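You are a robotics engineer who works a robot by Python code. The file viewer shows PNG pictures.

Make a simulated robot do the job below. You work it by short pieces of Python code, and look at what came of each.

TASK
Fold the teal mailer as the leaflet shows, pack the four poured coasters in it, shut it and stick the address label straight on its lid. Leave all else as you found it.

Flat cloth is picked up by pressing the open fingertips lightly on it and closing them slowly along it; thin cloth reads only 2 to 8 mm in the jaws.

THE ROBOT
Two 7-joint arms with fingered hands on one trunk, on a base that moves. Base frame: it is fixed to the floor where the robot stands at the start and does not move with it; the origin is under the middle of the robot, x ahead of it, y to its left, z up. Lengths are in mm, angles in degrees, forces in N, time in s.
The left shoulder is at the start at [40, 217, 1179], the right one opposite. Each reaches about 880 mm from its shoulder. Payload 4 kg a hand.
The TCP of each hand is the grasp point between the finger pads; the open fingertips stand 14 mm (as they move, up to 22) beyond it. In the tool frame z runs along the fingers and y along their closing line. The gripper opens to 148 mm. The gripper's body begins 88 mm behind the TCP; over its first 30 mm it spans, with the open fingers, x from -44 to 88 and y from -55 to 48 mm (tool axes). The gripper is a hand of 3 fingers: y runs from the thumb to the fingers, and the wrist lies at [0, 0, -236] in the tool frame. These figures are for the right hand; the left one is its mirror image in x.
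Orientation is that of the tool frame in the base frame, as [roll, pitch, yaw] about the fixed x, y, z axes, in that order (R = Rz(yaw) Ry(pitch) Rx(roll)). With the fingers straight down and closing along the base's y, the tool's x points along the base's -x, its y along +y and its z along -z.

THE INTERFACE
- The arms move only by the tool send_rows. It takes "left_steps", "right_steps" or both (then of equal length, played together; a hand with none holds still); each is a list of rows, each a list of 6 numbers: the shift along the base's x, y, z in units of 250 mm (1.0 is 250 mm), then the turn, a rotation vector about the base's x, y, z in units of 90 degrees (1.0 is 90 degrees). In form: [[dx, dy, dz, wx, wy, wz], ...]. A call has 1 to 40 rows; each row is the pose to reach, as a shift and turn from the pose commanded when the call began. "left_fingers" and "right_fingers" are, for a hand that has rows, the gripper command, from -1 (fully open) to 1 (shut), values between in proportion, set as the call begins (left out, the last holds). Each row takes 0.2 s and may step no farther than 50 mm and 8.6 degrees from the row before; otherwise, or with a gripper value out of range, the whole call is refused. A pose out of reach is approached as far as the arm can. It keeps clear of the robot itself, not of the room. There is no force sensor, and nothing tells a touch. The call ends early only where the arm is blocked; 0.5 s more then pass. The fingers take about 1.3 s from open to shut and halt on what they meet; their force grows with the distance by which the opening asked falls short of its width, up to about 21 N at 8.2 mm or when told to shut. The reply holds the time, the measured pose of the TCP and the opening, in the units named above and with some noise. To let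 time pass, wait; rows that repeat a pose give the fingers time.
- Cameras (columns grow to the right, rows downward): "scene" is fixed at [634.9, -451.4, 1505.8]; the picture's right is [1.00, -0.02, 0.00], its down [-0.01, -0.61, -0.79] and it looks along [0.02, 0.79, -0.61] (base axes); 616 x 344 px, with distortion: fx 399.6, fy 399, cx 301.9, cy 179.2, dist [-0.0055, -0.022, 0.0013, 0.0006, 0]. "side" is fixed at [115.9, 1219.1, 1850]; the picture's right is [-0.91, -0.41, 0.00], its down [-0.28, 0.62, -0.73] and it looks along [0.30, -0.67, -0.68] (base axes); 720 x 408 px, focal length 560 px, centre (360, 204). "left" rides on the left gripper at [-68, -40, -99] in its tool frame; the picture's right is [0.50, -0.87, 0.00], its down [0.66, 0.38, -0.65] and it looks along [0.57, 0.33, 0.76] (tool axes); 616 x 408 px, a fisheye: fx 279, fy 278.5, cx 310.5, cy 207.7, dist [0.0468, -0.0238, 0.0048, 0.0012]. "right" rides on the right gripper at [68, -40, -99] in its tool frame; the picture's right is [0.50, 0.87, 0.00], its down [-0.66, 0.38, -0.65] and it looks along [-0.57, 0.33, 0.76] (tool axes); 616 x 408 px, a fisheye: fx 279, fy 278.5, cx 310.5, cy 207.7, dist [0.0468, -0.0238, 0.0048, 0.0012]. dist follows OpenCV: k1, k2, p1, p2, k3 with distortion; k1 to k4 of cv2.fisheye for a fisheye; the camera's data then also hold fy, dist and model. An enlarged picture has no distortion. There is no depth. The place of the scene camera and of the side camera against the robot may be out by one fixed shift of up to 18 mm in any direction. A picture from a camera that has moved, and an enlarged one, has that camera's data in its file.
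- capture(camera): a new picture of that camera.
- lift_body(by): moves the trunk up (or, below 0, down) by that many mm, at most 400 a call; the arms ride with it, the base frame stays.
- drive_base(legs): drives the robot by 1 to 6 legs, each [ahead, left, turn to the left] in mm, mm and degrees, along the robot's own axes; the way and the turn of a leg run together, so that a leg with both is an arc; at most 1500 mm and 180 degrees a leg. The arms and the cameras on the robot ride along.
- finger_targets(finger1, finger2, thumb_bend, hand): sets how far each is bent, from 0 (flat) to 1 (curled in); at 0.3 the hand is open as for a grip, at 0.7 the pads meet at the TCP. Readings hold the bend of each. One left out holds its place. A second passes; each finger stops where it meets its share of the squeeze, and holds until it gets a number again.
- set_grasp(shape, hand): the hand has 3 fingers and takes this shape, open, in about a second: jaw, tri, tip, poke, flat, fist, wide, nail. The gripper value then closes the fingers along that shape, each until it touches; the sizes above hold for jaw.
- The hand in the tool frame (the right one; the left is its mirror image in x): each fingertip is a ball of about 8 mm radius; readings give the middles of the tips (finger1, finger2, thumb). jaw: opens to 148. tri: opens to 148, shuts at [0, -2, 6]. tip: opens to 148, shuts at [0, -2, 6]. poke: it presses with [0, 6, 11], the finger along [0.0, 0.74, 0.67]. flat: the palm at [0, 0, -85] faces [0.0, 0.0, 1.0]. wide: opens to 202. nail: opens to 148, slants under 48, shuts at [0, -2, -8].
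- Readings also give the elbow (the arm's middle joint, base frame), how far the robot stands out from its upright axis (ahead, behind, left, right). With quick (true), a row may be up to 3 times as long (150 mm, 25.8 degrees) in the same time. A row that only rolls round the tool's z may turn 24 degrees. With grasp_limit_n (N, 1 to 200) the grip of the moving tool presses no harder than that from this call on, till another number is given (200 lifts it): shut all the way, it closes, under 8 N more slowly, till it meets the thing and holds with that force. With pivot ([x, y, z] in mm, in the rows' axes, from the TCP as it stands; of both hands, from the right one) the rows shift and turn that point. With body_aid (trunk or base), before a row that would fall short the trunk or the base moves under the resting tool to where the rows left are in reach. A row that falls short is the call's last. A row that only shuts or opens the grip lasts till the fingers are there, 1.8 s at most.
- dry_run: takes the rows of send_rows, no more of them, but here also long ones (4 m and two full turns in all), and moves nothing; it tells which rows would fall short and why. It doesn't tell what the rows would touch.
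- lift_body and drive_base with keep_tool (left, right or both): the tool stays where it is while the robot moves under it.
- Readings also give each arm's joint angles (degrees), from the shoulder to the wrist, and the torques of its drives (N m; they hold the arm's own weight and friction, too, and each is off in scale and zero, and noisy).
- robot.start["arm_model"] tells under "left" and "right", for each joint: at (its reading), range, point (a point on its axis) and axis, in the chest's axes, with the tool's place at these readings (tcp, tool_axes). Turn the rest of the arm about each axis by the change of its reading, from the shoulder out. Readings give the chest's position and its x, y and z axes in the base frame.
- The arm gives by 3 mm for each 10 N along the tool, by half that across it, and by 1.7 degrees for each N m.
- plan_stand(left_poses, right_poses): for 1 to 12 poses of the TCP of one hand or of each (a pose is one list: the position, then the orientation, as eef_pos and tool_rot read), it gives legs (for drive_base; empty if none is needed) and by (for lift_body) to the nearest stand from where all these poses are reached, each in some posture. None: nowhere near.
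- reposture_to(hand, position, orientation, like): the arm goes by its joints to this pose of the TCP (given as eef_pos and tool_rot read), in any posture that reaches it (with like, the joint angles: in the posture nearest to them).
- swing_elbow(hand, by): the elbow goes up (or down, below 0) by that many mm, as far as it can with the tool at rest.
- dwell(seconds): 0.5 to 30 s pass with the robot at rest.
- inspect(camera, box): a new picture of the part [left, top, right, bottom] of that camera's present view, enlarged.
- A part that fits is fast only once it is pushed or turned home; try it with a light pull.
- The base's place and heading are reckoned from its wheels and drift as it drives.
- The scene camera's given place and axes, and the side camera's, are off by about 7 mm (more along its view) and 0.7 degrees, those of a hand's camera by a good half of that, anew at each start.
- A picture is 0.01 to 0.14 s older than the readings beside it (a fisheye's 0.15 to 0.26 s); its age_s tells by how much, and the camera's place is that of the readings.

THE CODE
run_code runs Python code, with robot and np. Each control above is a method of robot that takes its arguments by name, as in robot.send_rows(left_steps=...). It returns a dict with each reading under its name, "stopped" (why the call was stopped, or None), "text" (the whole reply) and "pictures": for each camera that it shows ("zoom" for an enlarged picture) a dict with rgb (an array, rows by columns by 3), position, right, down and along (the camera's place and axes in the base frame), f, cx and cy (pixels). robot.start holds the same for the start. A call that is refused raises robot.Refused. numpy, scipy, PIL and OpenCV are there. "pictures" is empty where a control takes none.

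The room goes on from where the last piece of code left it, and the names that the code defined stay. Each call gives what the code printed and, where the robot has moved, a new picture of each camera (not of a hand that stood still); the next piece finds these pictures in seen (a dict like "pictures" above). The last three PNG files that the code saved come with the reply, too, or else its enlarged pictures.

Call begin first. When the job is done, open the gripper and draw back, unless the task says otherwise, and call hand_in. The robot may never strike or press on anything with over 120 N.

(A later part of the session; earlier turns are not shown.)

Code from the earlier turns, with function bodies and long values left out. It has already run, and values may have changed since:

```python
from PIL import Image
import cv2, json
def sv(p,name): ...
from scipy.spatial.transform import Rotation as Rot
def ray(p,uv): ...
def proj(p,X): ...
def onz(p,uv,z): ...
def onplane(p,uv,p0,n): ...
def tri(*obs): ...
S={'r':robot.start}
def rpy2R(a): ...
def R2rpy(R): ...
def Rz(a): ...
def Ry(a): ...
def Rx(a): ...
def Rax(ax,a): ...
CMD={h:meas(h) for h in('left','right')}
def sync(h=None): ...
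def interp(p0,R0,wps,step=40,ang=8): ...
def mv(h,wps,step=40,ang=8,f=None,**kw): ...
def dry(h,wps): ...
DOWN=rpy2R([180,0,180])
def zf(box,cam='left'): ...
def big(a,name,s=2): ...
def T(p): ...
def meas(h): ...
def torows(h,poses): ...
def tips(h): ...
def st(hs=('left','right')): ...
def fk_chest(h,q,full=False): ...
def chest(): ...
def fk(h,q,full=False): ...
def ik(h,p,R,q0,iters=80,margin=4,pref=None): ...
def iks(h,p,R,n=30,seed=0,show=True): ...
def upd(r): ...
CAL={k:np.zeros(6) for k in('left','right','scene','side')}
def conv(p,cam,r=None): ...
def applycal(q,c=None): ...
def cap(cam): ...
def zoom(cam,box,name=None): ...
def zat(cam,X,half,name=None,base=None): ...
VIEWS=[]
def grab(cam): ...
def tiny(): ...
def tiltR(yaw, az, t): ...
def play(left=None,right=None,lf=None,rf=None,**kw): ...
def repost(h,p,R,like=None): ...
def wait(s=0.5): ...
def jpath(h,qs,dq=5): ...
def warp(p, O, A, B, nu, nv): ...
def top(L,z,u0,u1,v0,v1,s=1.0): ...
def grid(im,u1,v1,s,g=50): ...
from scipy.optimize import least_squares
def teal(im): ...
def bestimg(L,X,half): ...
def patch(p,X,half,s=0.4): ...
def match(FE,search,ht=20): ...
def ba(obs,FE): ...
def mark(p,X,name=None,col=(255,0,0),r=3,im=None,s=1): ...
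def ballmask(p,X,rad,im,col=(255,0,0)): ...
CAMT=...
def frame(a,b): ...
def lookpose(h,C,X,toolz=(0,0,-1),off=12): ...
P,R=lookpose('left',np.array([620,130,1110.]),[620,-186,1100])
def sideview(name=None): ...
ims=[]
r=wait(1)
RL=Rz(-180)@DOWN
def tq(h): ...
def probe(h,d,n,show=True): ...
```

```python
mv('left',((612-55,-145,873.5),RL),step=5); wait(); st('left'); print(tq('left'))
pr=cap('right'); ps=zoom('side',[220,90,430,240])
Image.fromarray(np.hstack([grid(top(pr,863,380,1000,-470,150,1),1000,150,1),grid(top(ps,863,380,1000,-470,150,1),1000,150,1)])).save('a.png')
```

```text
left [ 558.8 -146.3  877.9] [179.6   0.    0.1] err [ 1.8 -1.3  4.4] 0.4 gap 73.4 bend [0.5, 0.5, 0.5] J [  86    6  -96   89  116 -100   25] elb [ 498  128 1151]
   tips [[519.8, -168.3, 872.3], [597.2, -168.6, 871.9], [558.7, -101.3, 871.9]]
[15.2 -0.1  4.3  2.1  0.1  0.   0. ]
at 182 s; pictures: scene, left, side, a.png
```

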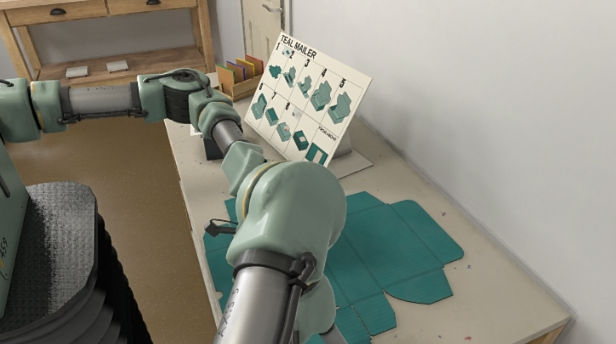

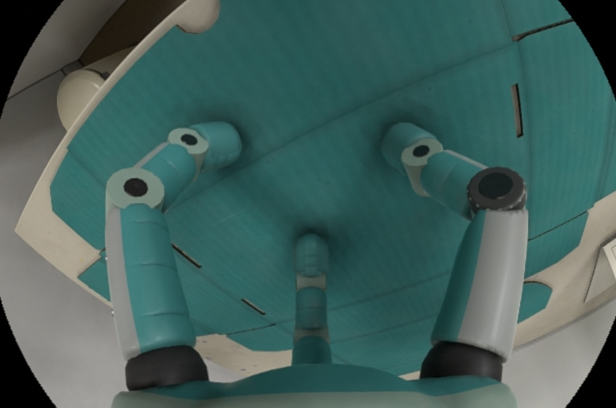

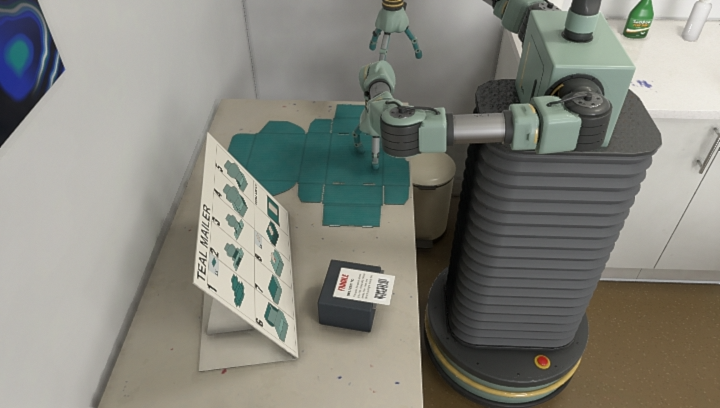

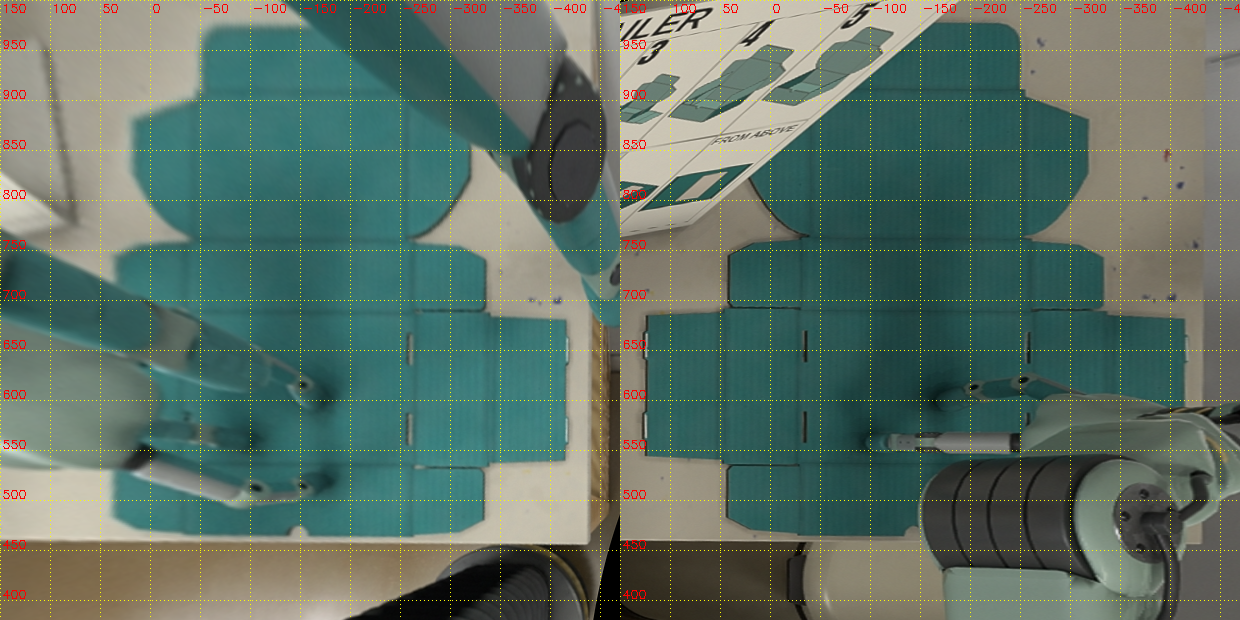

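```python
mv('left',[((557,-145,890),RL),((625,-145,890),RL),((625,-145,880),RL)],step=15); wait(); t0_=tq('left'); print(t0_)
probe('left',(0,0,-3),4)
mv('left',((605,-145,868),RL),step=4); wait(); st('left'); print(tq('left'))
ps=zoom('side',[220,90,430,240])
Image.fromarray(grid(top(ps,863,380,1000,-470,150,1),1000,150,1)).save('a.png')
```

```text
[19.1 -0.4  6.1  1.7 -0.1  0.1  0.1]
[ 625. -145.  877.] err [ 0.4 -1.3  2.2] tips z [873.5 873.  873.5] tq [18.8 -1.2  6.1  1.5] 73.9
[ 625. -145.  874.] err [-0.3 -0.9  2.6] tips z [870.7 870.6 870.9] tq [16.5 -0.2  5.   1.6] 73.8
[ 625. -145.  871.] err [-0.4 -1.   5.1] tips z [871.8 871.4 870.1] tq [13.6 -1.6  3.3  1.2] 74.6
[ 625. -145.  868.] err [-0.4 -1.1  8.2] tips z [870.  870.3 870.1] tq [11.  -2.1  1.8  1.1] 73.9
left [ 609.8 -144.5  876.9] [179.6  -0.3   0. ] err [4.8 0.5 8.9] 0.5 gap 75.4 bend [0.48, 0.51, 0.5] J [  85    4  -94   76  117 -101   15] elb [ 499  117 1145]
   tips [[566.7, -166.1, 871.4], [647.0, -168.5, 871.5], [609.7, -99.5, 870.9]]
[ 8.9 -1.7  0.4  2.6  1.2 -0.   0.1]
at 189 s; pictures: scene, left, side, a.png
```

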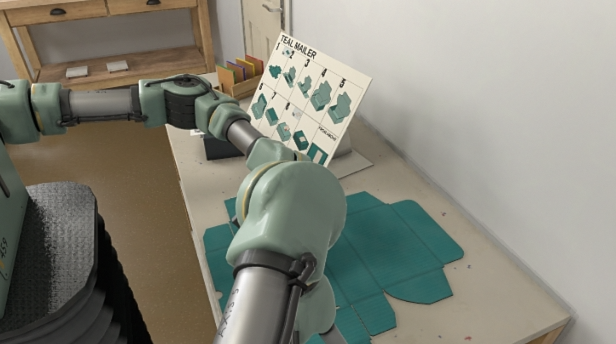

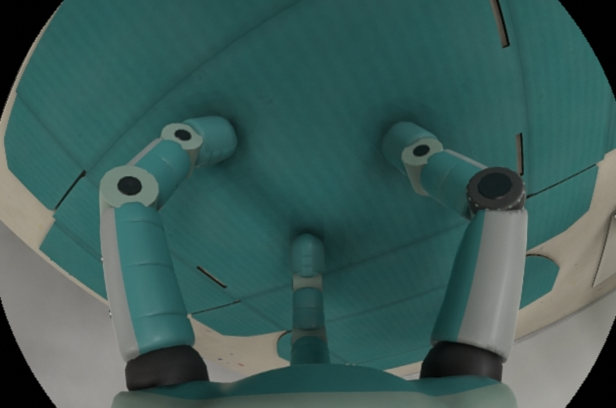

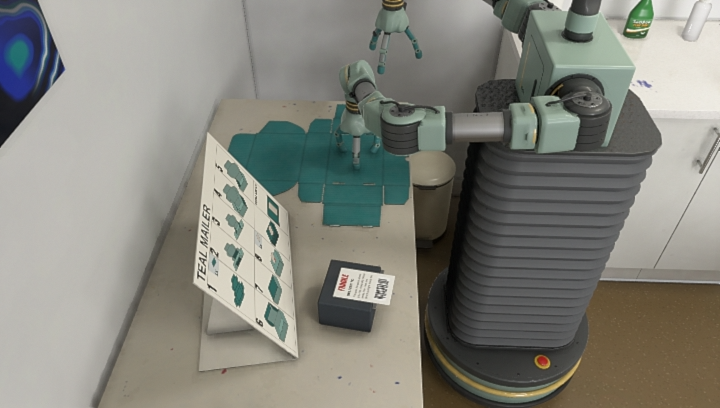

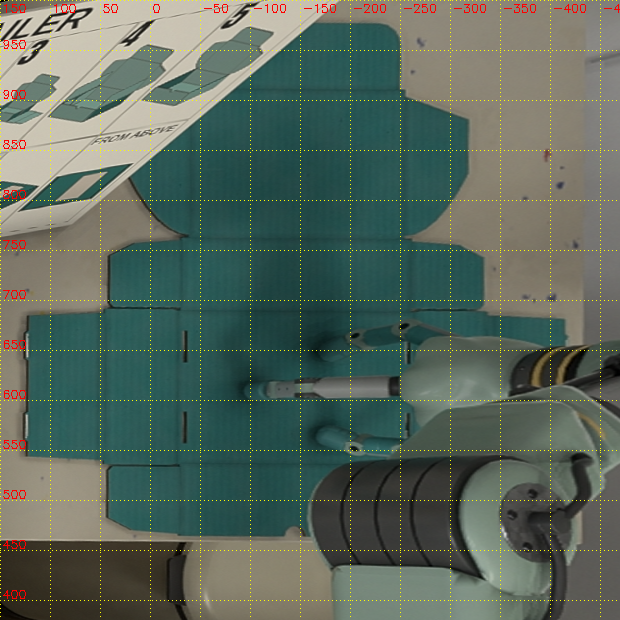

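```python
mv('left',[((609,-145,884),RL),((612,-130,884),RL),((612,-130,873),RL)],step=6)
upd(robot.set_grasp(shape='nail',hand='right'))
RN=tiltR(90,0,-6)   # thumb at the back, a little lower than the fingers
mv('right',[((680,-375,960),RN),((677,-375,885),RN)],f=0.42); wait(1); st('right')
def touch(h,d,maxn,thr=1.6,show=True):
    p,R=CMD[h]; d=np.array(d,float); base=None
    for i in range(maxn):
        p=p+d; play(**{h:[(p,R)]}); t=tq(h)
        P,Rt,pts,axs=fk(h,S['r'][h+'_joint angles'],True)
        Jd=np.cross(axs,P-pts)@(d/np.linalg.norm(d))/1000
        if base is None: base=t; F=0
        else: F=float(Jd[:4]@(t-base)[:4]/(Jd[:4]@Jd[:4]))
        if show: print(p,'meas',meas(h)[0],'F',round(F,1),'tips z',tips(h)[:,2])
        if F>thr*2: return True
    return False
mv('right',((677,-375,874),RN),step=5)
touch('right',(0,0,-1.5),10)
zat('right',tips('right')[2]+[-10,0,-8],60,'a.png')
```

```text
right [ 676.5 -373.5  885.7] [174.1   0.  -89.8] err [-0.5  1.5  0.7] 0.2 gap 42.3 bend [0.62, 0.63, 0.51] J [  87   34  -96   66 -119  105   -2] elb [ 446 -491 1163]
   tips [[661.8, -399.2, 895.7], [662.3, -348.2, 895.3], [706.1, -372.9, 890.0]]
[ 677.  -375.   872.5] meas [ 676.1 -373.5  873.3] F 0 tips z [883.3 882.9 877.6]
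[ 677. -375.  871.] meas [ 675.  -374.2  870.8] F 0.2 tips z [880.8 880.4 875.1]
[ 677.  -375.   869.5] meas [ 676.4 -373.2  869.3] F -1.3 tips z [879.3 878.9 873.6]
[ 677. -375.  868.] meas [ 676.6 -374.7  868.7] F -0.3 tips z [878.6 878.3 873. ]
[ 677.  -375.   866.5] meas [ 677.4 -375.3  866.5] F -0.2 tips z [876.4 876.1 870.8]
[ 677. -375.  865.] meas [ 677.5 -375.3  866.3] F -0.1 tips z [876.2 875.9 870.6]
[ 677.  -375.   863.5] meas [ 676.2 -373.9  863.6] F -0.6 tips z [873.5 873.2 867.9]
[ 677. -375.  862.] meas [ 676.  -373.   861.2] F 0.6 tips z [871.1 870.8 865.8]
[ 677.  -375.   860.5] meas [ 676.1 -372.5  860.7] F 3.4 tips z [870.6 870.2 866.6]
at 204 s; pictures: scene, right, left, side, a.png
```

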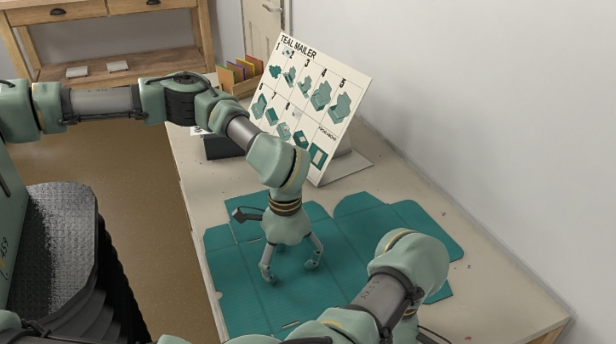

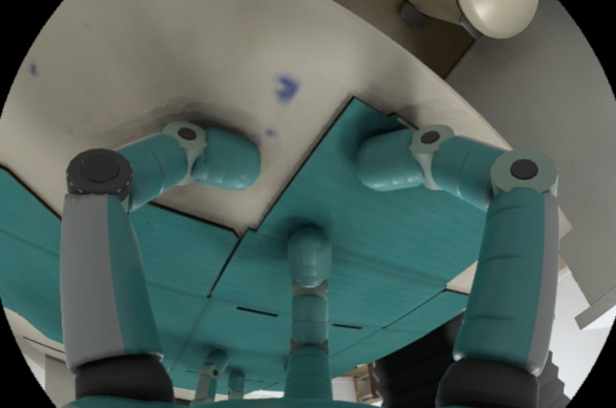

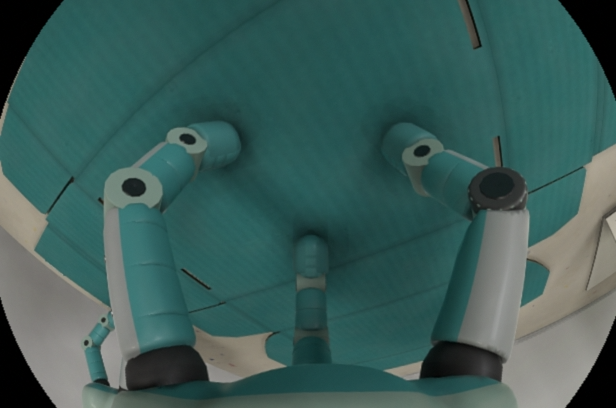

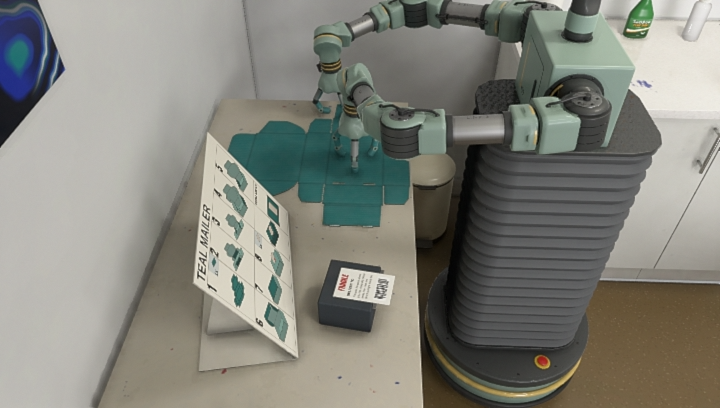

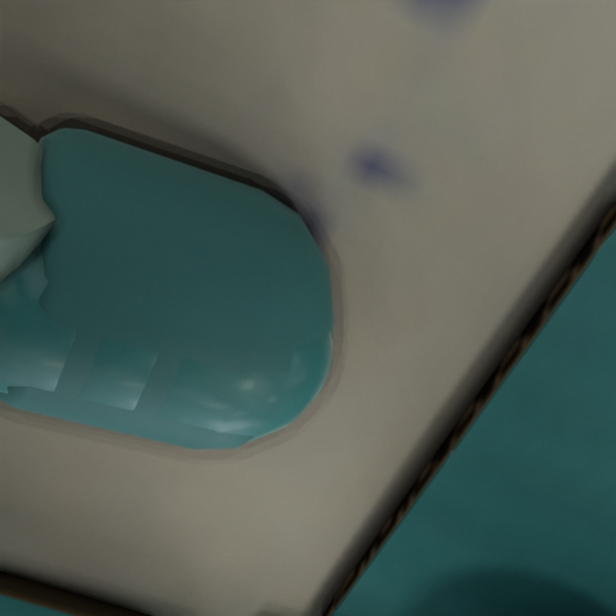

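```python
def tippose(h,X,R,i=2,tp=None):
    t=np.array(S['r'][h+'_fingertips'][i] if tp is None else tp,float); return (np.array(X,float)-R@t,R)
TN=np.array([0,-30,-7.7])
RN=tiltR(90,0,-9)
mv('right',tippose('right',(704,-375,864.5),RN,tp=TN)); st('right')
ims=[]
for u in (696,690,685):
    mv('right',tippose('right',(u,-375,864.5),RN,tp=TN),step=2); print(tips('right'),tq('right')[:4],S['r']['right_bend'])
    ims.append(zat('right',tips('right')[2]+[-8,0,-6],70)['rgb'][::2,::2])
mv('right',tippose('right',(685,-375,876),RN,tp=TN),step=2); print(tips('right'),tq('right')[:4])
ims.append(zat('right',tips('right')[2]+[-8,0,-6],70)['rgb'][::2,::2])
Image.fromarray(np.hstack(ims)).save('a.png')
```

```text
right [ 674.4 -372.9  863.3] [171.1   0.1 -89.9] err [1.3 2.1 1.7] 0.2 gap 43.2 bend [0.62, 0.63, 0.51] J [  85   32  -98   61 -118  105   -5] elb [ 451 -475 1152]
   tips [[660.3, -398.6, 874.0], [660.8, -347.6, 873.7], [704.6, -373.0, 867.5]]
[[ 650.8 -398.   875.6]
 [ 651.3 -347.   875.2]
 [ 695.8 -372.9  868.5]] [18.   0.1  2.9 -1.2] [0.62, 0.63, 0.52]
[[ 644.8 -398.4  874.8]
 [ 645.3 -347.4  874.4]
 [ 689.8 -373.3  867.9]] [16.2  1.4  2.4 -0.7] [0.62, 0.63, 0.51]
[[ 642.6 -399.2  874.8]
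 [ 643.  -348.2  874.4]
 [ 687.5 -373.9  867.9]] [16.2  0.8  2.8 -0.2] [0.62, 0.63, 0.51]
[[ 638.3 -397.9  882.8]
 [ 638.8 -346.9  882.4]
 [ 682.5 -372.   874.8]] [20.9  0.5  4.3 -0.6]
at 210 s; pictures: scene, right, side, a.png
```

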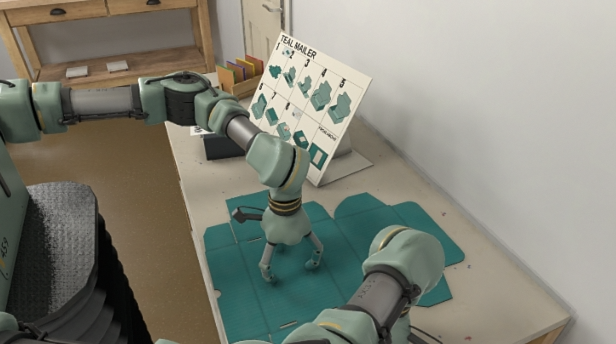

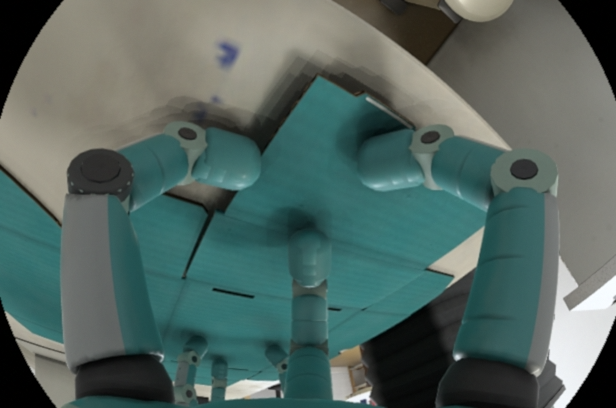

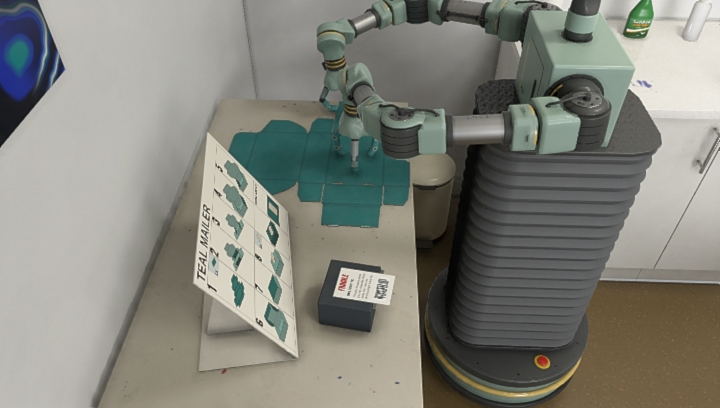

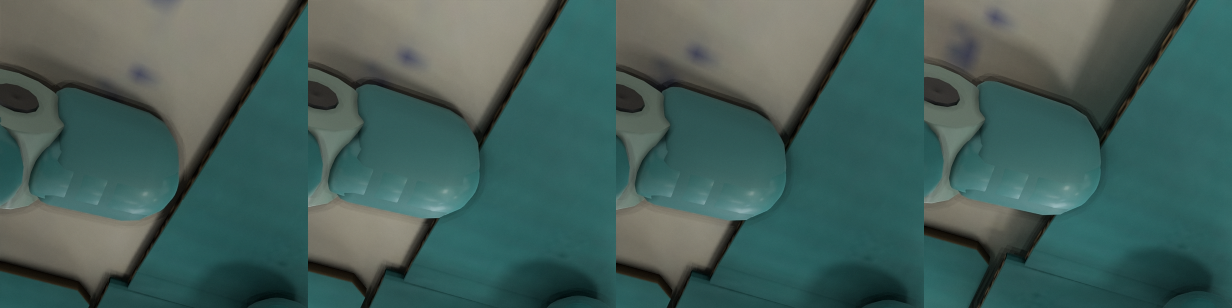

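```python
ims=[]
def sidez(box=[300,85,420,153]): return zoom('side',box)['rgb']
mv('right',tippose('right',(684.5,-370,895),RN,tp=TN),step=2); wait(); print(tips('right')[2],tq('right')[:4])
p1=cap('right'); ims.append(p1['rgb']); 
pl=zat('left',[620,-380,880],90); 
mv('right',tippose('right',(685,-375,868),RN,tp=TN),step=3); wait(1); print(tips('right')[2],tq('right')[:4])
p2=cap('right'); ims.append(p2['rgb']); pl2=zat('left',[620,-380,880],90)
Image.fromarray(np.hstack(ims)).save('a.png'); Image.fromarray(np.hstack([pl['rgb'],pl2['rgb']])).save('b.png')
```

```text
[ 683.1 -367.5  895.5] [20.1  0.3  4.7 -1.5]
[ 685.2 -373.8  868.1] [21.2  0.8  3.9 -1.3]
at 217 s; pictures: scene, right, side, a.png, b.png
```

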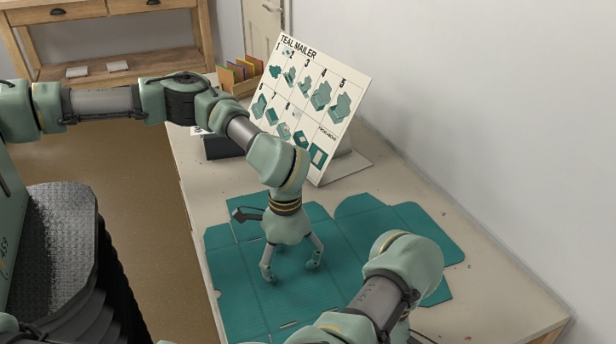

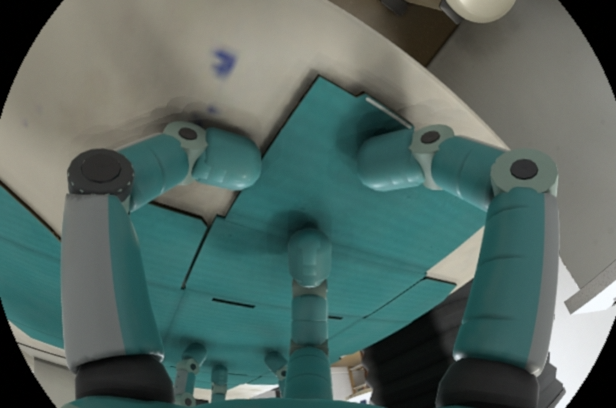

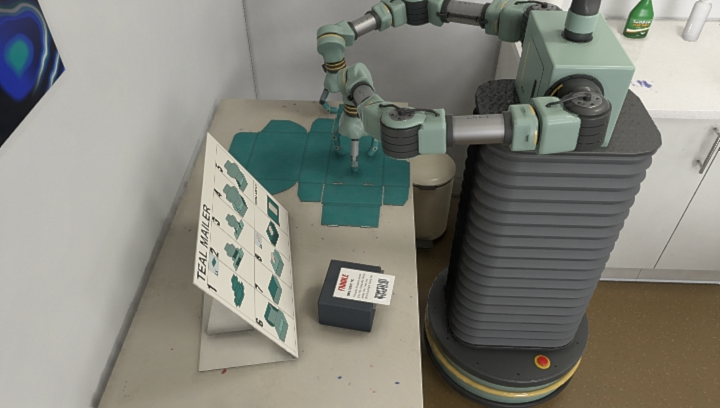

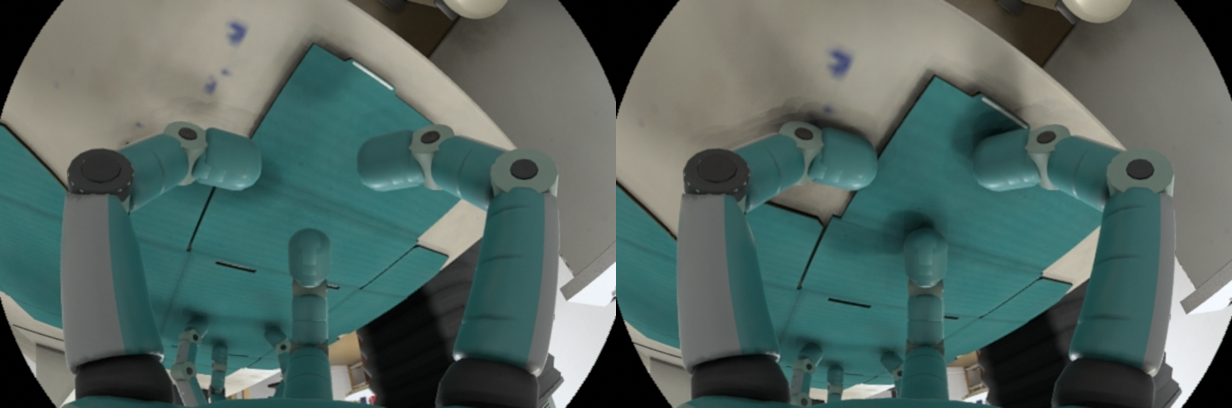

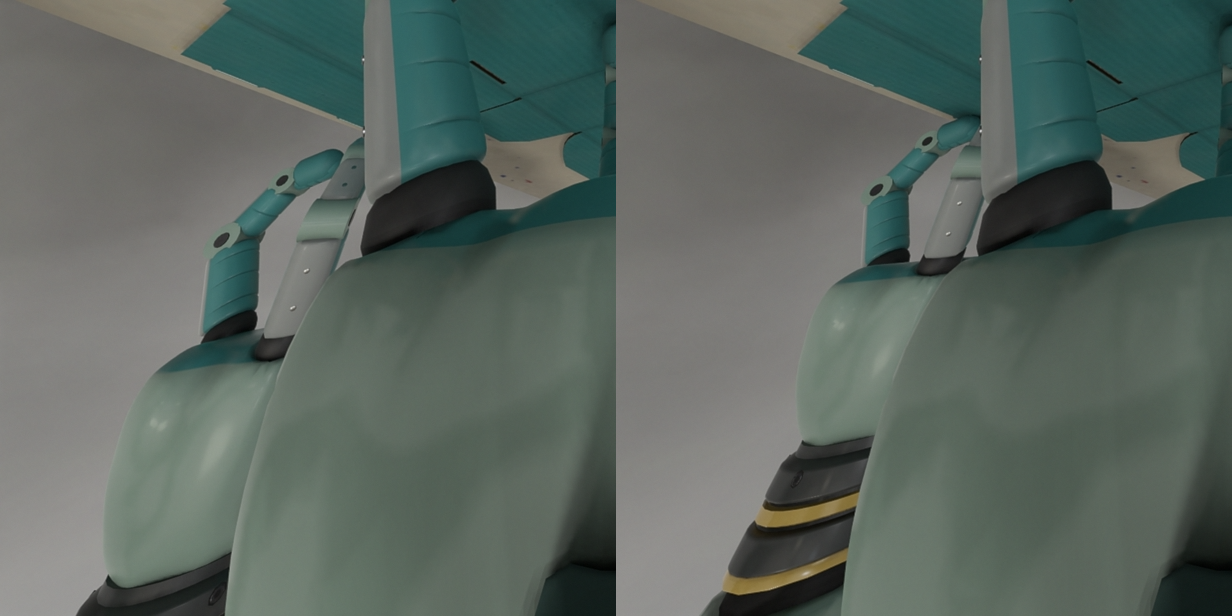

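```python
mv('right',[tippose('right',(700,-375,875),RN,tp=TN),((640,-375,980),Rz(60)@DOWN)],step=20)
# table height from paint spots
def spot(p,X,h=7):
    im,m=warp(p,np.array(X)+[-h,-h,0],(.25,0,0),(0,.25,0),8*h+1,8*h+1); a=im.astype(float); w=np.clip(a[...,2]-a[...,0]+8,0,None)**2
    if teal(im).max()>0.5 or w.sum()<2e4 or not m.all(): return None
    i,j=np.mgrid[0:8*h+1,0:8*h+1]; return proj(p,np.array(X)+[-h+.25*(w*i).sum()/w.sum(),-h+.25*(w*j).sum()/w.sum(),0])[0]
for X in [(700.5,-403.5,860),(812.5,-411,860),(954,-271,860)]:
    ob=[]
    for L in VIEWS:
        b=bestimg(L,np.array(X),8)
        if b:
            uv=spot(b[1],X,8)
            if uv is not None: ob.append((b[1],uv))
    print(tri(*ob))
# model
def mir(P): return [(a,-b) for a,b in P]
earF=[(-78.3,115.5),(-78.3,185),(-81,188.3),(-130,188.3),(-143,163),(-147,115.5)]
earB=[(-a,b) for a,b in earF]
wing=[(151,107),(153,118),(160,130),(172,143),(190,157),(213,171),(269,171),(291,107)]
PAN={'base':(None,None,None,[(-76.3,-118),(76.3,-118),(76.3,118),(-76.3,118)]),
'F':('base',(-76.3,0),(0,1),[(-76.3,-115.5),(-76.3,115.5),(-149.5,115.5),(-149.5,10),(-142,7),(-139.5,0),(-142,-7),(-149.5,-10),(-149.5,-115.5)]),
'FL':('F',(0,115.5),(1,0),earF),'FR':('F',(0,-115.5),(-1,0),mir(earF)),
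'B':('base',(76.3,0),(0,-1),[(76.3,-115.5),(76.3,115.5),(149.3,115.5),(149.3,-115.5)]),
'BL':('B',(0,115.5),(1,0),earB),'BR':('B',(0,-115.5),(-1,0),mir(earB)),
'lid':('B',(149.3,0),(0,-1),[(149.3,-107),(149.3,107),(298.5,107),(298.5,-107)]),
'WL':('lid',(0,107),(1,0),wing),'WR':('lid',(0,-107),(-1,0),mir(wing)),
'T':('lid',(298.5,0),(0,-1),[(298.5,-102),(298.5,102),(345,102),(359.5,96),(365.5,82),(365.5,-82),(359.5,-96),(345,-102)])}
for s,sg in(('L',1),('R',-1)):
    m=(lambda P:P) if sg>0 else mir
    PAN['S'+s]=('base',(0,118*sg),(sg,0),m([(-77.5,118),(77.5,118),(77.5,192),(-77.5,192)]))
    PAN['P'+s]=('S'+s,(0,192*sg),(sg,0),m([(-74,192),(74,192),(74,199),(-74,199)]))
    PAN['I'+s]=('P'+s,(0,199*sg),(sg,0),m([(-73.5,199),(73.5,199),(70.5,269.5),(54,269.5),(53,272.5),(27,272.5),(26,269.5),(-26,269.5),(-27,272.5),(-53,272.5),(-54,269.5),(-70.5,269.5)]))
BX={'u':612.5,'v':-145.5,'yaw':-0.35,'z':861.7}; BX.update({k:0. for k in PAN if k!='base'})
def frames(B=None):
    B=B or BX; Tm={}
    R=Rz(B['yaw'])@Ry(B.get('pitch',0))@Rx(B.get('roll',0)); Tm['base']=(R,np.array([B['u'],B['v'],B['z']]))
    for k,(par,pt,ax,poly) in PAN.items():
        if par is None: continue
        Rp,tp=Tm[par]; Rk=Rax([ax[0],ax[1],0],B[k]); c=np.array([pt[0],pt[1],0.])
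        Tm[k]=(Rp@Rk,tp+Rp@(c-Rk@c))
    return Tm
def pp(k,a,b,h=0,B=None,Tm=None):
    R,t=(Tm or frames(B))[k]; return R@np.array([a,b,h],float)+t
def outline(k,Tm,h=0,n=8):
    P=np.array(PAN[k][3],float); Q=np.concatenate([np.linspace(P[i],P[(i+1)%len(P)],n,endpoint=False) for i in range(len(P))])
    R,t=Tm[k]; return np.c_[Q,np.full(len(Q),h)]@R.T+t
def over(p,B=None,s=1,keys=None,col=(255,60,60),h=0):
    im=np.ascontiguousarray(p['rgb']).copy()
    if s!=1: im=cv2.resize(im,None,fx=s,fy=s,interpolation=cv2.INTER_CUBIC)
    Tm=frames(B)
    for k in keys or PAN:
        X=outline(k,Tm,h); ok=(X-p['position'])@p['along']>10; uv=(proj(p,X)+0.5)*s-0.5
        for i in range(len(uv)):
            j=(i+1)%len(uv)
            if ok[i] and ok[j] and np.abs(uv[[i,j]]).max()<5000: cv2.line(im,tuple(np.round(uv[i]*16).astype(int)),tuple(np.round(uv[j]*16).astype(int)),col,1,cv2.LINE_AA,4)
    return im
def show(ims,name='a.png'):
    if not isinstance(ims,list): ims=[ims]
    ims=[i['rgb'] if isinstance(i,dict) else i for i in ims]; H=max(i.shape[0] for i in ims)
    Image.fromarray(np.hstack([np.pad(i,((0,H-i.shape[0]),(0,0),(0,0))) for i in ims])).save(name)
show([over(VIEWS[2][5],h=1.3),over(VIEWS[9][5],h=1.3)])
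```

```text
(array([ 701.8, -405.8,  860.2]), [1.3, 0.8, 1.0, 0.8, 0.9, 0.8, 1.7, 0.9, 1.4, 0.2, 0.4])
(array([ 814.8, -413.5,  860.2]), [1.8, 0.9, 0.8, 2.2, 2.5, 0.6, 1.0, 0.6, 1.4, 0.2, 1.0])
(array([ 956.7, -271.7,  860.9]), [0.8, 0.4, 2.2, 0.5, 0.1, 0.4, 0.5])
at 219 s; pictures: scene, right, side, a.png
```

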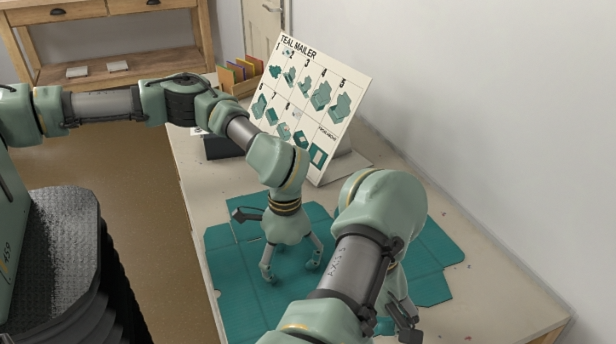

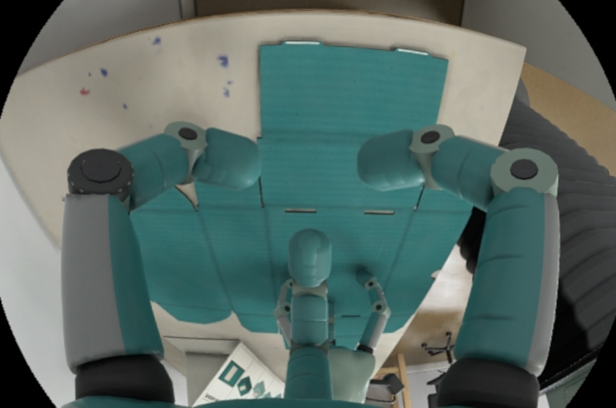

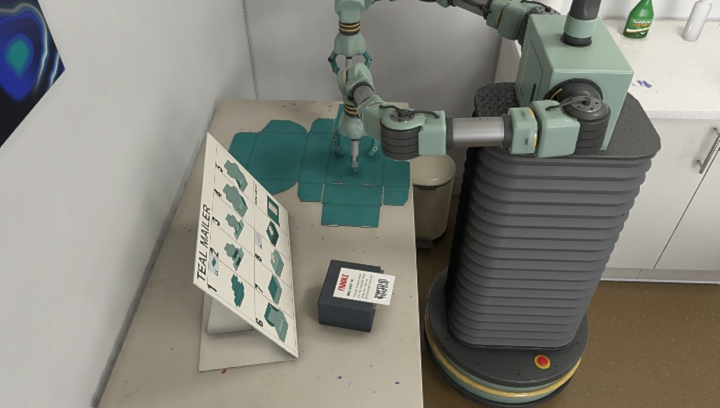

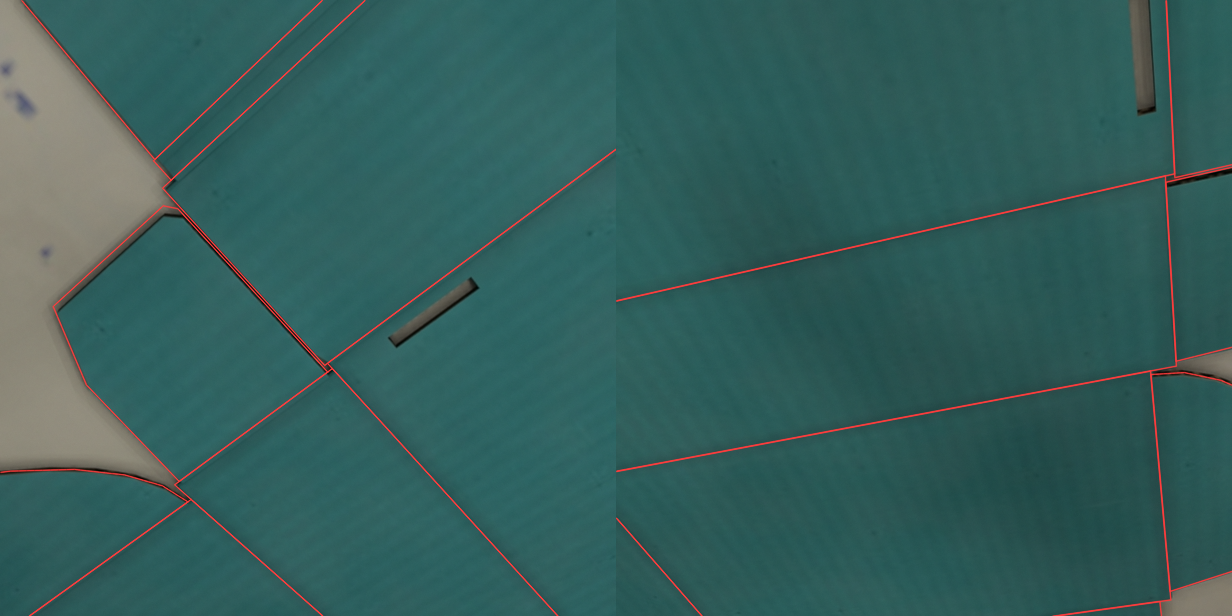

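```python
from matplotlib.path import Path as _P
```

```text
Traceback (most recent call last):
  File "code36", line 2, in <module>
    from matplotlib.path import Path as _P
ModuleNotFoundError: No module named 'matplotlib'
at 219 s; pictures: none, as the robot has not moved
```

```python
ZT=860.4
def inpoly(poly,Q):
    P=np.array(poly,float); x,y=Q[:,0],Q[:,1]; ins=np.zeros(len(Q),bool)
    for i in range(len(P)):
        (x1,y1),(x2,y2)=P[i],P[i-1]
        if y1!=y2: ins^=((y1>y)!=(y2>y))&(x<(x2-x1)*(y-y1)/(y2-y1)+x1)
    return ins
def polydist(poly,Q):
    P=np.array(poly,float); d=np.full(len(Q),1e9)
    for i in range(len(P)):
        a,b=P[i],P[i-1]; t=np.clip((Q-a)@(b-a)/((b-a)@(b-a)),0,1); d=np.minimum(d,np.linalg.norm(Q-a-t[:,None]*(b-a),axis=1))
    d[inpoly(poly,Q)]=0; return d
# finger chain (radius,z) of knuckle, DIP from the tip's (radius,z)
FTAB=np.array([[111.5,-13.5,74,-58,101,-33],[93,0,68,-52,87,-20],[82,6,65,-49,78,-15],[45,6,64,-48,50,-15],[26,6,54,-43,35,-13],[5,6,37,-39,15,-12],[28,-8,62,-46,48,-14],[5,-8,48,-42,25,-13],[-8.5,-5,36,-39,10,-15],[-21,-19,33,-39,0,-22],[-29,-32,30,-39,-8,-28],[19,-32,62,-48,36,-20]])
def handtips(h,kind):
    sg=1 if h=='right' else -1
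    if np.isscalar(kind): kind=[(kind,6)]*3
    D=[np.array([.866*sg,.5]),np.array([-.866*sg,.5]),np.array([0,-1.])]
    return np.array([[*(D[i]*kind[i][0]),kind[i][1]] for i in range(3)])
def spheres(h,pose=None,tp=None):
    p,R=pose or meas(h); tp=np.array(S['r'][h+'_fingertips'] if tp is None else tp); sg=1 if h=='right' else -1
    D=[np.array([.866*sg,.5,0]),np.array([-.866*sg,.5,0]),np.array([0,-1.,0])]; out=[]; nm=[]
    for i in range(3):
        r,z=tp[i]@D[i],tp[i][2]; w=1/(1e-3+np.hypot(FTAB[:,0]-r,(FTAB[:,1]-z)*2))**3; k=(w@(FTAB[:,2:]-np.tile(FTAB[:,:2],2)*.5))/w.sum()+np.array([r,z,r,z])*.5
        ch=[D[i]*35+[0,0,-91],D[i]*k[0]+[0,0,k[1]],D[i]*k[2]+[0,0,k[3]],tp[i]]
        for j,(n,rad) in enumerate([(6,11),(4,10),(3,9)]):
            for t in np.linspace(0,1,n+1)[1:]: out.append([*(ch[j]*(1-t)+ch[j+1]*t),rad]); nm.append('12t'[i]+'PMD'[j]+('!' if j==2 and t==1 else ''))
    for a in range(0,360,30): out.append([33*np.cos(np.radians(a)),33*np.sin(np.radians(a)),-100,14]); nm.append('palm')
    for z,rad in((-125,38),(-160,30),(-195,38),(-236,52)): out.append([0,0,z,rad]); nm.append('body')
    for c,rad in(([76*sg,-45,-110],21),([60*sg,-35,-150],8)): out.append([*c,rad]); nm.append('cam')
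    out=np.array(out); out[:,:3]=out[:,:3]@R.T+p; return out,np.array(nm)
def clear(h,pose=None,tp=None,B=None,lim=8,skip=()):
    sp,nm=spheres(h,pose,tp); Tm=frames(B); res={}
    for k in PAN:
        if k in skip: continue
        R,t=Tm[k]; Q=(sp[:,:3]-t)@R; d=np.hypot(polydist(PAN[k][3],Q[:,:2]),Q[:,2])-sp[:,3]-1.2; i=d.argmin()
        if d[i]<lim: res[k]=(str(nm[i]),round(float(d[i])))
    d=sp[:,2]-sp[:,3]-ZT; d[(sp[:,0]+sp[:,3]<455)|(sp[:,1]+sp[:,3]<-438)]=99; i=d.argmin()
    if d[i]<lim: res['table']=(str(nm[i]),round(float(d[i])))
    return res
def handgap(pl,tl,pr,tr):
    a,na=spheres('left',pl,tl); b,nb=spheres('right',pr,tr); d=np.linalg.norm(a[:,None,:3]-b[None,:,:3],axis=2)-a[:,None,3]-b[None,:,3]; i,j=np.unravel_index(d.argmin(),d.shape); return round(d[i,j]),str(na[i]),str(nb[j])
def visible(p,X,Tm,sph):
    o=p['position']; D=X-o; vis=D@p['along']>10; Ln=np.linalg.norm(D,axis=1)
    for k in PAN:
        R,t=Tm[k]; n=R[:,2]; s=((t-o)@n)/(D@n+1e-9); Q=(o+s[:,None]*D-t)@R
        vis&=~((s>0)&(s<1)&(np.abs((X-t)@n)>3)&inpoly(PAN[k][3],Q[:,:2]))
    for c in sph:
        s=np.clip((D@(c[:3]-o))/Ln**2,0,1)
        if np.linalg.norm(c[:3]-o)>c[3]+12: vis&=np.linalg.norm(o+s[:,None]*D-c[:3],axis=1)>c[3]+2
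    return vis
def armspheres(h):
    P,Rt,pts,axs=fk(h,S['r'][h+'_joint angles'],True); out=[]
    for i in range(1,6):
        for t in np.linspace(0,1,5): out.append([*(pts[i]*(1-t)+pts[i+1]*t),62])
    return np.array(out)
def edgesamples(keys,ds=5):
    out=[]
    for k in keys:
        P=np.array(PAN[k][3],float); hs=[(np.array(v[1],float),np.array(v[2],float)) for kk,v in PAN.items() if v[0] and (kk==k or v[0]==k)]
        for i in range(len(P)):
            a,b=P[i-1],P[i]; L=np.linalg.norm(b-a); d=(b-a)/L
            if L<8: continue
            cre=any(abs((a-c)[0]*x[1]-(a-c)[1]*x[0])<.5 and abs((b-c)[0]*x[1]-(b-c)[1]*x[0])<.5 for c,x in hs)
            for t in np.arange(3,L-2,ds): out.append((k,a+d*t,d,cre))
    return out
def fit(pics,params,keys=None,search=(10,5,3),B=None,verbose=True,creases=False):
    B=B if B is not None else BX; E=[e for e in edgesamples(keys or list(PAN)) if creases or not e[3]]
    K=np.array([e[0] for e in E]); Q=np.array([[*e[1],0] for e in E]); Dd=np.array([[*e[2],0] for e in E]); idx={k:np.where(K==k)[0] for k in set(K)}
    sph=np.concatenate([spheres(h)[0] for h in('left','right')]+[armspheres(h) for h in('left','right')])
    def pts(Bb):
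        Tm=frames(Bb); X=np.zeros_like(Q); Dw=np.zeros_like(Q)
        for k,i in idx.items(): X[i]=Q[i]@Tm[k][0].T+Tm[k][1]; Dw[i]=Dd[i]@Tm[k][0].T
        return X,Dw,Tm
    for sr in search:
        X,Dw,Tm=pts(B); ob=[]
        for p in pics:
            im=cv2.GaussianBlur(np.ascontiguousarray(p['rgb']).astype(np.float32),(0,0),0.8); H,Wd=im.shape[:2]; im=np.log(im+25)
            uv=proj(p,X); ok=visible(p,X,Tm,sph)&(uv[:,0]>3)&(uv[:,0]<Wd-4)&(uv[:,1]>3)&(uv[:,1]<H-4); i=np.where(ok)[0]
            if not len(i): continue
            rd=X[i]-p['position']; n=np.cross(rd,Dw[i]); n/=np.linalg.norm(n,axis=1,keepdims=True); ss=np.linspace(-sr,sr,int(sr*8)+1); prof=0
            for dl in(-1.5,0,1.5):
                Y=X[i,None]+Dw[i,None]*dl+n[:,None]*ss[None,:,None]; w=proj(p,Y.reshape(-1,3)).astype(np.float32).reshape(len(i),len(ss),2)
                prof=prof+cv2.remap(im,w[...,0],w[...,1],cv2.INTER_LINEAR,borderMode=cv2.BORDER_REPLICATE)/3
            g=np.linalg.norm(prof[:,8:]-prof[:,:-8],axis=2); sm=ss[4:-4]; gs=np.minimum(g,0.5+0.1*g)*(1-0.4*(sm/sr)**2); j=gs.argmax(1); gm=g[np.arange(len(i)),j]; good=(gm>0.12)&(j>0)&(j<len(sm)-1)
            for a,b,c in zip(i[good],sm[j[good]],n[good]):
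                Y=X[a]+c*b; nn=np.cross(Y-p['position'],Dw[a]); nn/=np.linalg.norm(nn); ob.append((a,nn,nn@Y,1. if p['cam'] in('left','right') else .6))
        I=np.array([o[0] for o in ob]); N=np.array([o[1] for o in ob]); C=np.array([o[2] for o in ob]); Wt=np.array([o[3] for o in ob]); x0=np.array([B[k] for k in params],float)
        def f(x):
            Bb=dict(B); Bb.update(zip(params,x)); return np.r_[((pts(Bb)[0][I]*N).sum(1)-C)*Wt,(x-x0)*0.05]
        s=least_squares(f,x0,loss='cauchy',f_scale=max(1,sr/4),max_nfev=15); B.update({k:float(v) for k,v in zip(params,s.x)})
    e=np.abs(f(s.x)[:len(I)])
    if verbose: print({k:round(B[k],1) for k in params},'inl',{str(k):(int((e[K[I]==k]<1.5).sum()),int((K[I]==k).sum())) for k in sorted(set(K[I]))})
    return B
def views():
    return [cap('left'),cap('right'),zat('side',[BX['u']+40,BX['v'],900],105),zat('scene',[BX['u']+40,BX['v'],920],170)]
V=views(); fit(V,['u','v','yaw']); show([over(V[1]),over(V[2])])
```

```text
{'u': 610.6, 'v': -145.5, 'yaw': -1.7} inl {'BL': (83, 83), 'BR': (57, 60), 'F': (94, 104), 'FL': (75, 75), 'FR': (28, 28), 'IL': (21, 21), 'IR': (65, 76), 'SL': (44, 44), 'SR': (36, 39), 'T': (43, 43), 'WL': (77, 79), 'WR': (83, 83)}
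at 219 s; pictures: a.png
```

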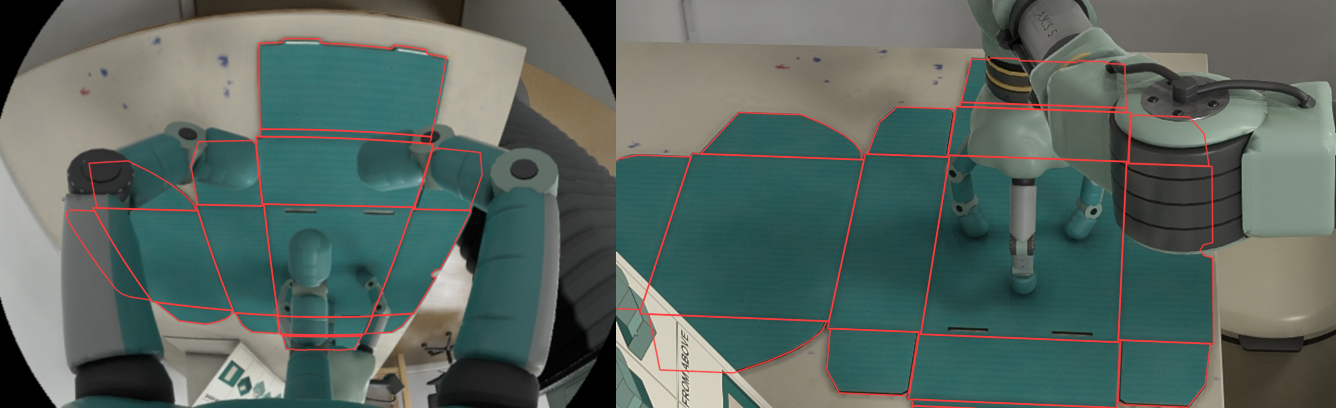

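```python
mv('left',[((612,-130,930),RL),((640,60,960),Rz(-235)@DOWN)],step=25)
upd(robot.set_grasp(shape='nail',hand='left'))
eL=pp('IL',72.2,232); eR=pp('IR',72.2,-232); print(eL,eR)
def both(Lw,Rw,step=40,ang=8,**kw):
    # synchronous way points
    Lp=[];Rp=[]; a=CMD['left']; b=CMD['right']
    for l,r_ in zip(Lw,Rw):
        n=max(len(interp(*a,[l],step,ang)),len(interp(*b,[r_],step,ang)))
        for cur,tg,out in((a,l,Lp),(b,r_,Rp)):
            rv=Rot.from_matrix(tg[1]@cur[1].T).as_rotvec()
            for i in range(1,n+1): out.append((cur[0]+(np.array(tg[0],float)-cur[0])*i/n,Rot.from_rotvec(rv*i/n).as_matrix()@cur[1]))
        a=Lp[-1]; b=Rp[-1]
    return play(left=Lp,right=Rp,**kw)
def tp2(X,R=None): return tippose('left',X,RN if R is None else R,tp=TN)
both([tp2((eL[0]+20,eL[1],930)),tp2((eL[0]+20,eL[1],880))],[tp2((eR[0]+20,eR[1],930)),tp2((eR[0]+20,eR[1],880))],step=20,lf=0.42); wait(1); st()
touch('left',(0,0,-2),10)
```

```text
[689.7  84.2 861.7] [ 675.9 -379.6  861.7]
left [679.9  84.8 879.1] [171.1   0.1 -89.8] err [1.  0.6 2. ] 0.2 gap 42.5 bend [0.63, 0.62, 0.51] J [  75   22  -68   63  124 -131  -93] elb [ 474  235 1090]
   tips [[666.2, 110.5, 889.6], [666.2, 59.3, 889.9], [710.4, 84.7, 882.5]]
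right [ 664.8 -377.8  876.8] [171.   -0.2 -90. ] err [-0.3  1.8 -0.3] 0.2 gap 42.8 bend [0.62, 0.63, 0.51] J [  89   34  -99   65 -116  107   -4] elb [ 445 -492 1159]
   tips [[650.6, -403.4, 887.6], [651.3, -352.4, 887.1], [694.9, -377.5, 879.6]]
[678.9  84.2 875.1] meas [678.2  85.  877. ] F 0 tips z [887.5 887.8 880.4]
[678.9  84.2 873.1] meas [679.8  84.4 873.7] F 0.6 tips z [884.2 884.5 877.1]
[678.9  84.2 871.1] meas [680.2  83.9 872.6] F 0.1 tips z [883.1 883.4 876. ]
[678.9  84.2 869.1] meas [679.2  84.8 872.1] F 0.3 tips z [882.6 882.9 875.5]
[678.9  84.2 867.1] meas [678.8  83.5 869.8] F 0.2 tips z [880.3 880.6 873.2]
[678.9  84.2 865.1] meas [680.2  84.5 867.3] F 0.1 tips z [877.8 878.1 870.7]
[678.9  84.2 863.1] meas [680.9  84.  865.2] F 0.1 tips z [875.7 876.  868.6]
[678.9  84.2 861.1] meas [680.3  83.3 863.7] F 2.1 tips z [874.2 874.5 866.7]
[678.9  84.2 859.1] meas [679.8  83.6 863.7] F 5.2 tips z [874.2 874.4 868.2]
at 231 s; pictures: scene, right, left, side
```

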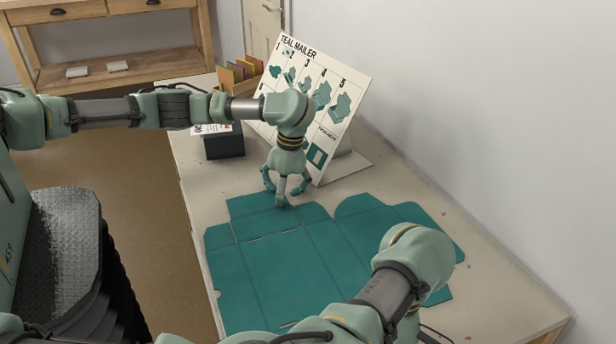

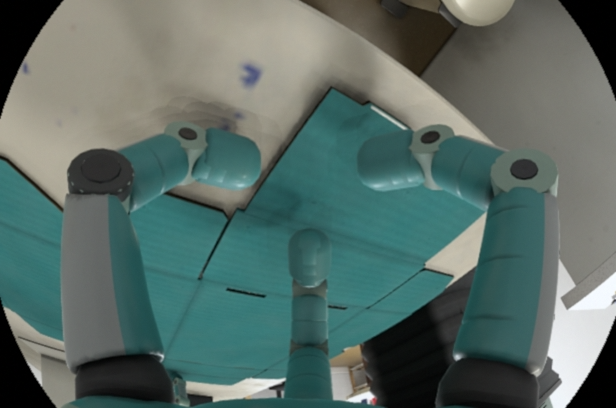

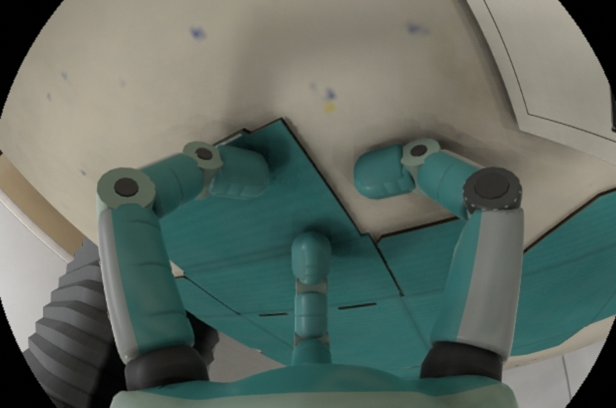

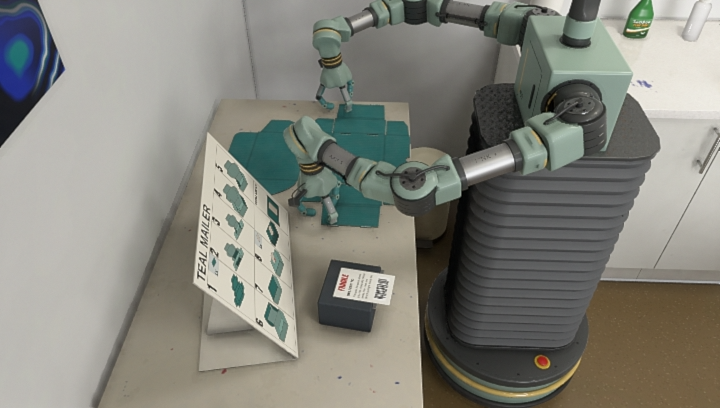

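```python
both([tp2((710,84,863.5)),tp2((634,86,863.5))],[tp2((696,-379,865)),tp2((634,-378,865))],step=4); wait(); st()
V=views(); BX['u']=556; BX['yaw']=0; fit(V,['u','v','yaw']); show([over(V[0]),over(V[2])])
```

```text
left [606.6  85.6 863.9] [171.5   0.  -89.7] err [ 3.4 -0.4  3.3] 0.6 gap 43.0 bend [0.62, 0.62, 0.51] J [  72   32  -72   88  126 -127  -80] elb [ 445  289 1073]
   tips [[592.7, 111.3, 874.2], [592.8, 60.1, 874.7], [638.0, 85.1, 867.1]]
right [ 603.9 -375.   863.9] [171.5  -0.1 -89.9] err [0.8 3.  1.8] 0.5 gap 42.9 bend [0.62, 0.63, 0.52] J [  87   43  -98   86 -119  104    9] elb [ 414 -540 1150]
   tips [[589.7, -400.6, 874.6], [590.2, -349.6, 874.1], [634.0, -374.6, 867.0]]
{'u': 556.6, 'v': -144.7, 'yaw': -0.4} inl {'BL': (66, 66), 'BR': (18, 18), 'F': (119, 120), 'FL': (52, 52), 'FR': (56, 57), 'IL': (59, 60), 'IR': (59, 59), 'SL': (57, 57), 'SR': (42, 42), 'T': (114, 114), 'WL': (108, 108), 'WR': (80, 80)}
at 237 s; pictures: scene, right, left, side, a.png
```

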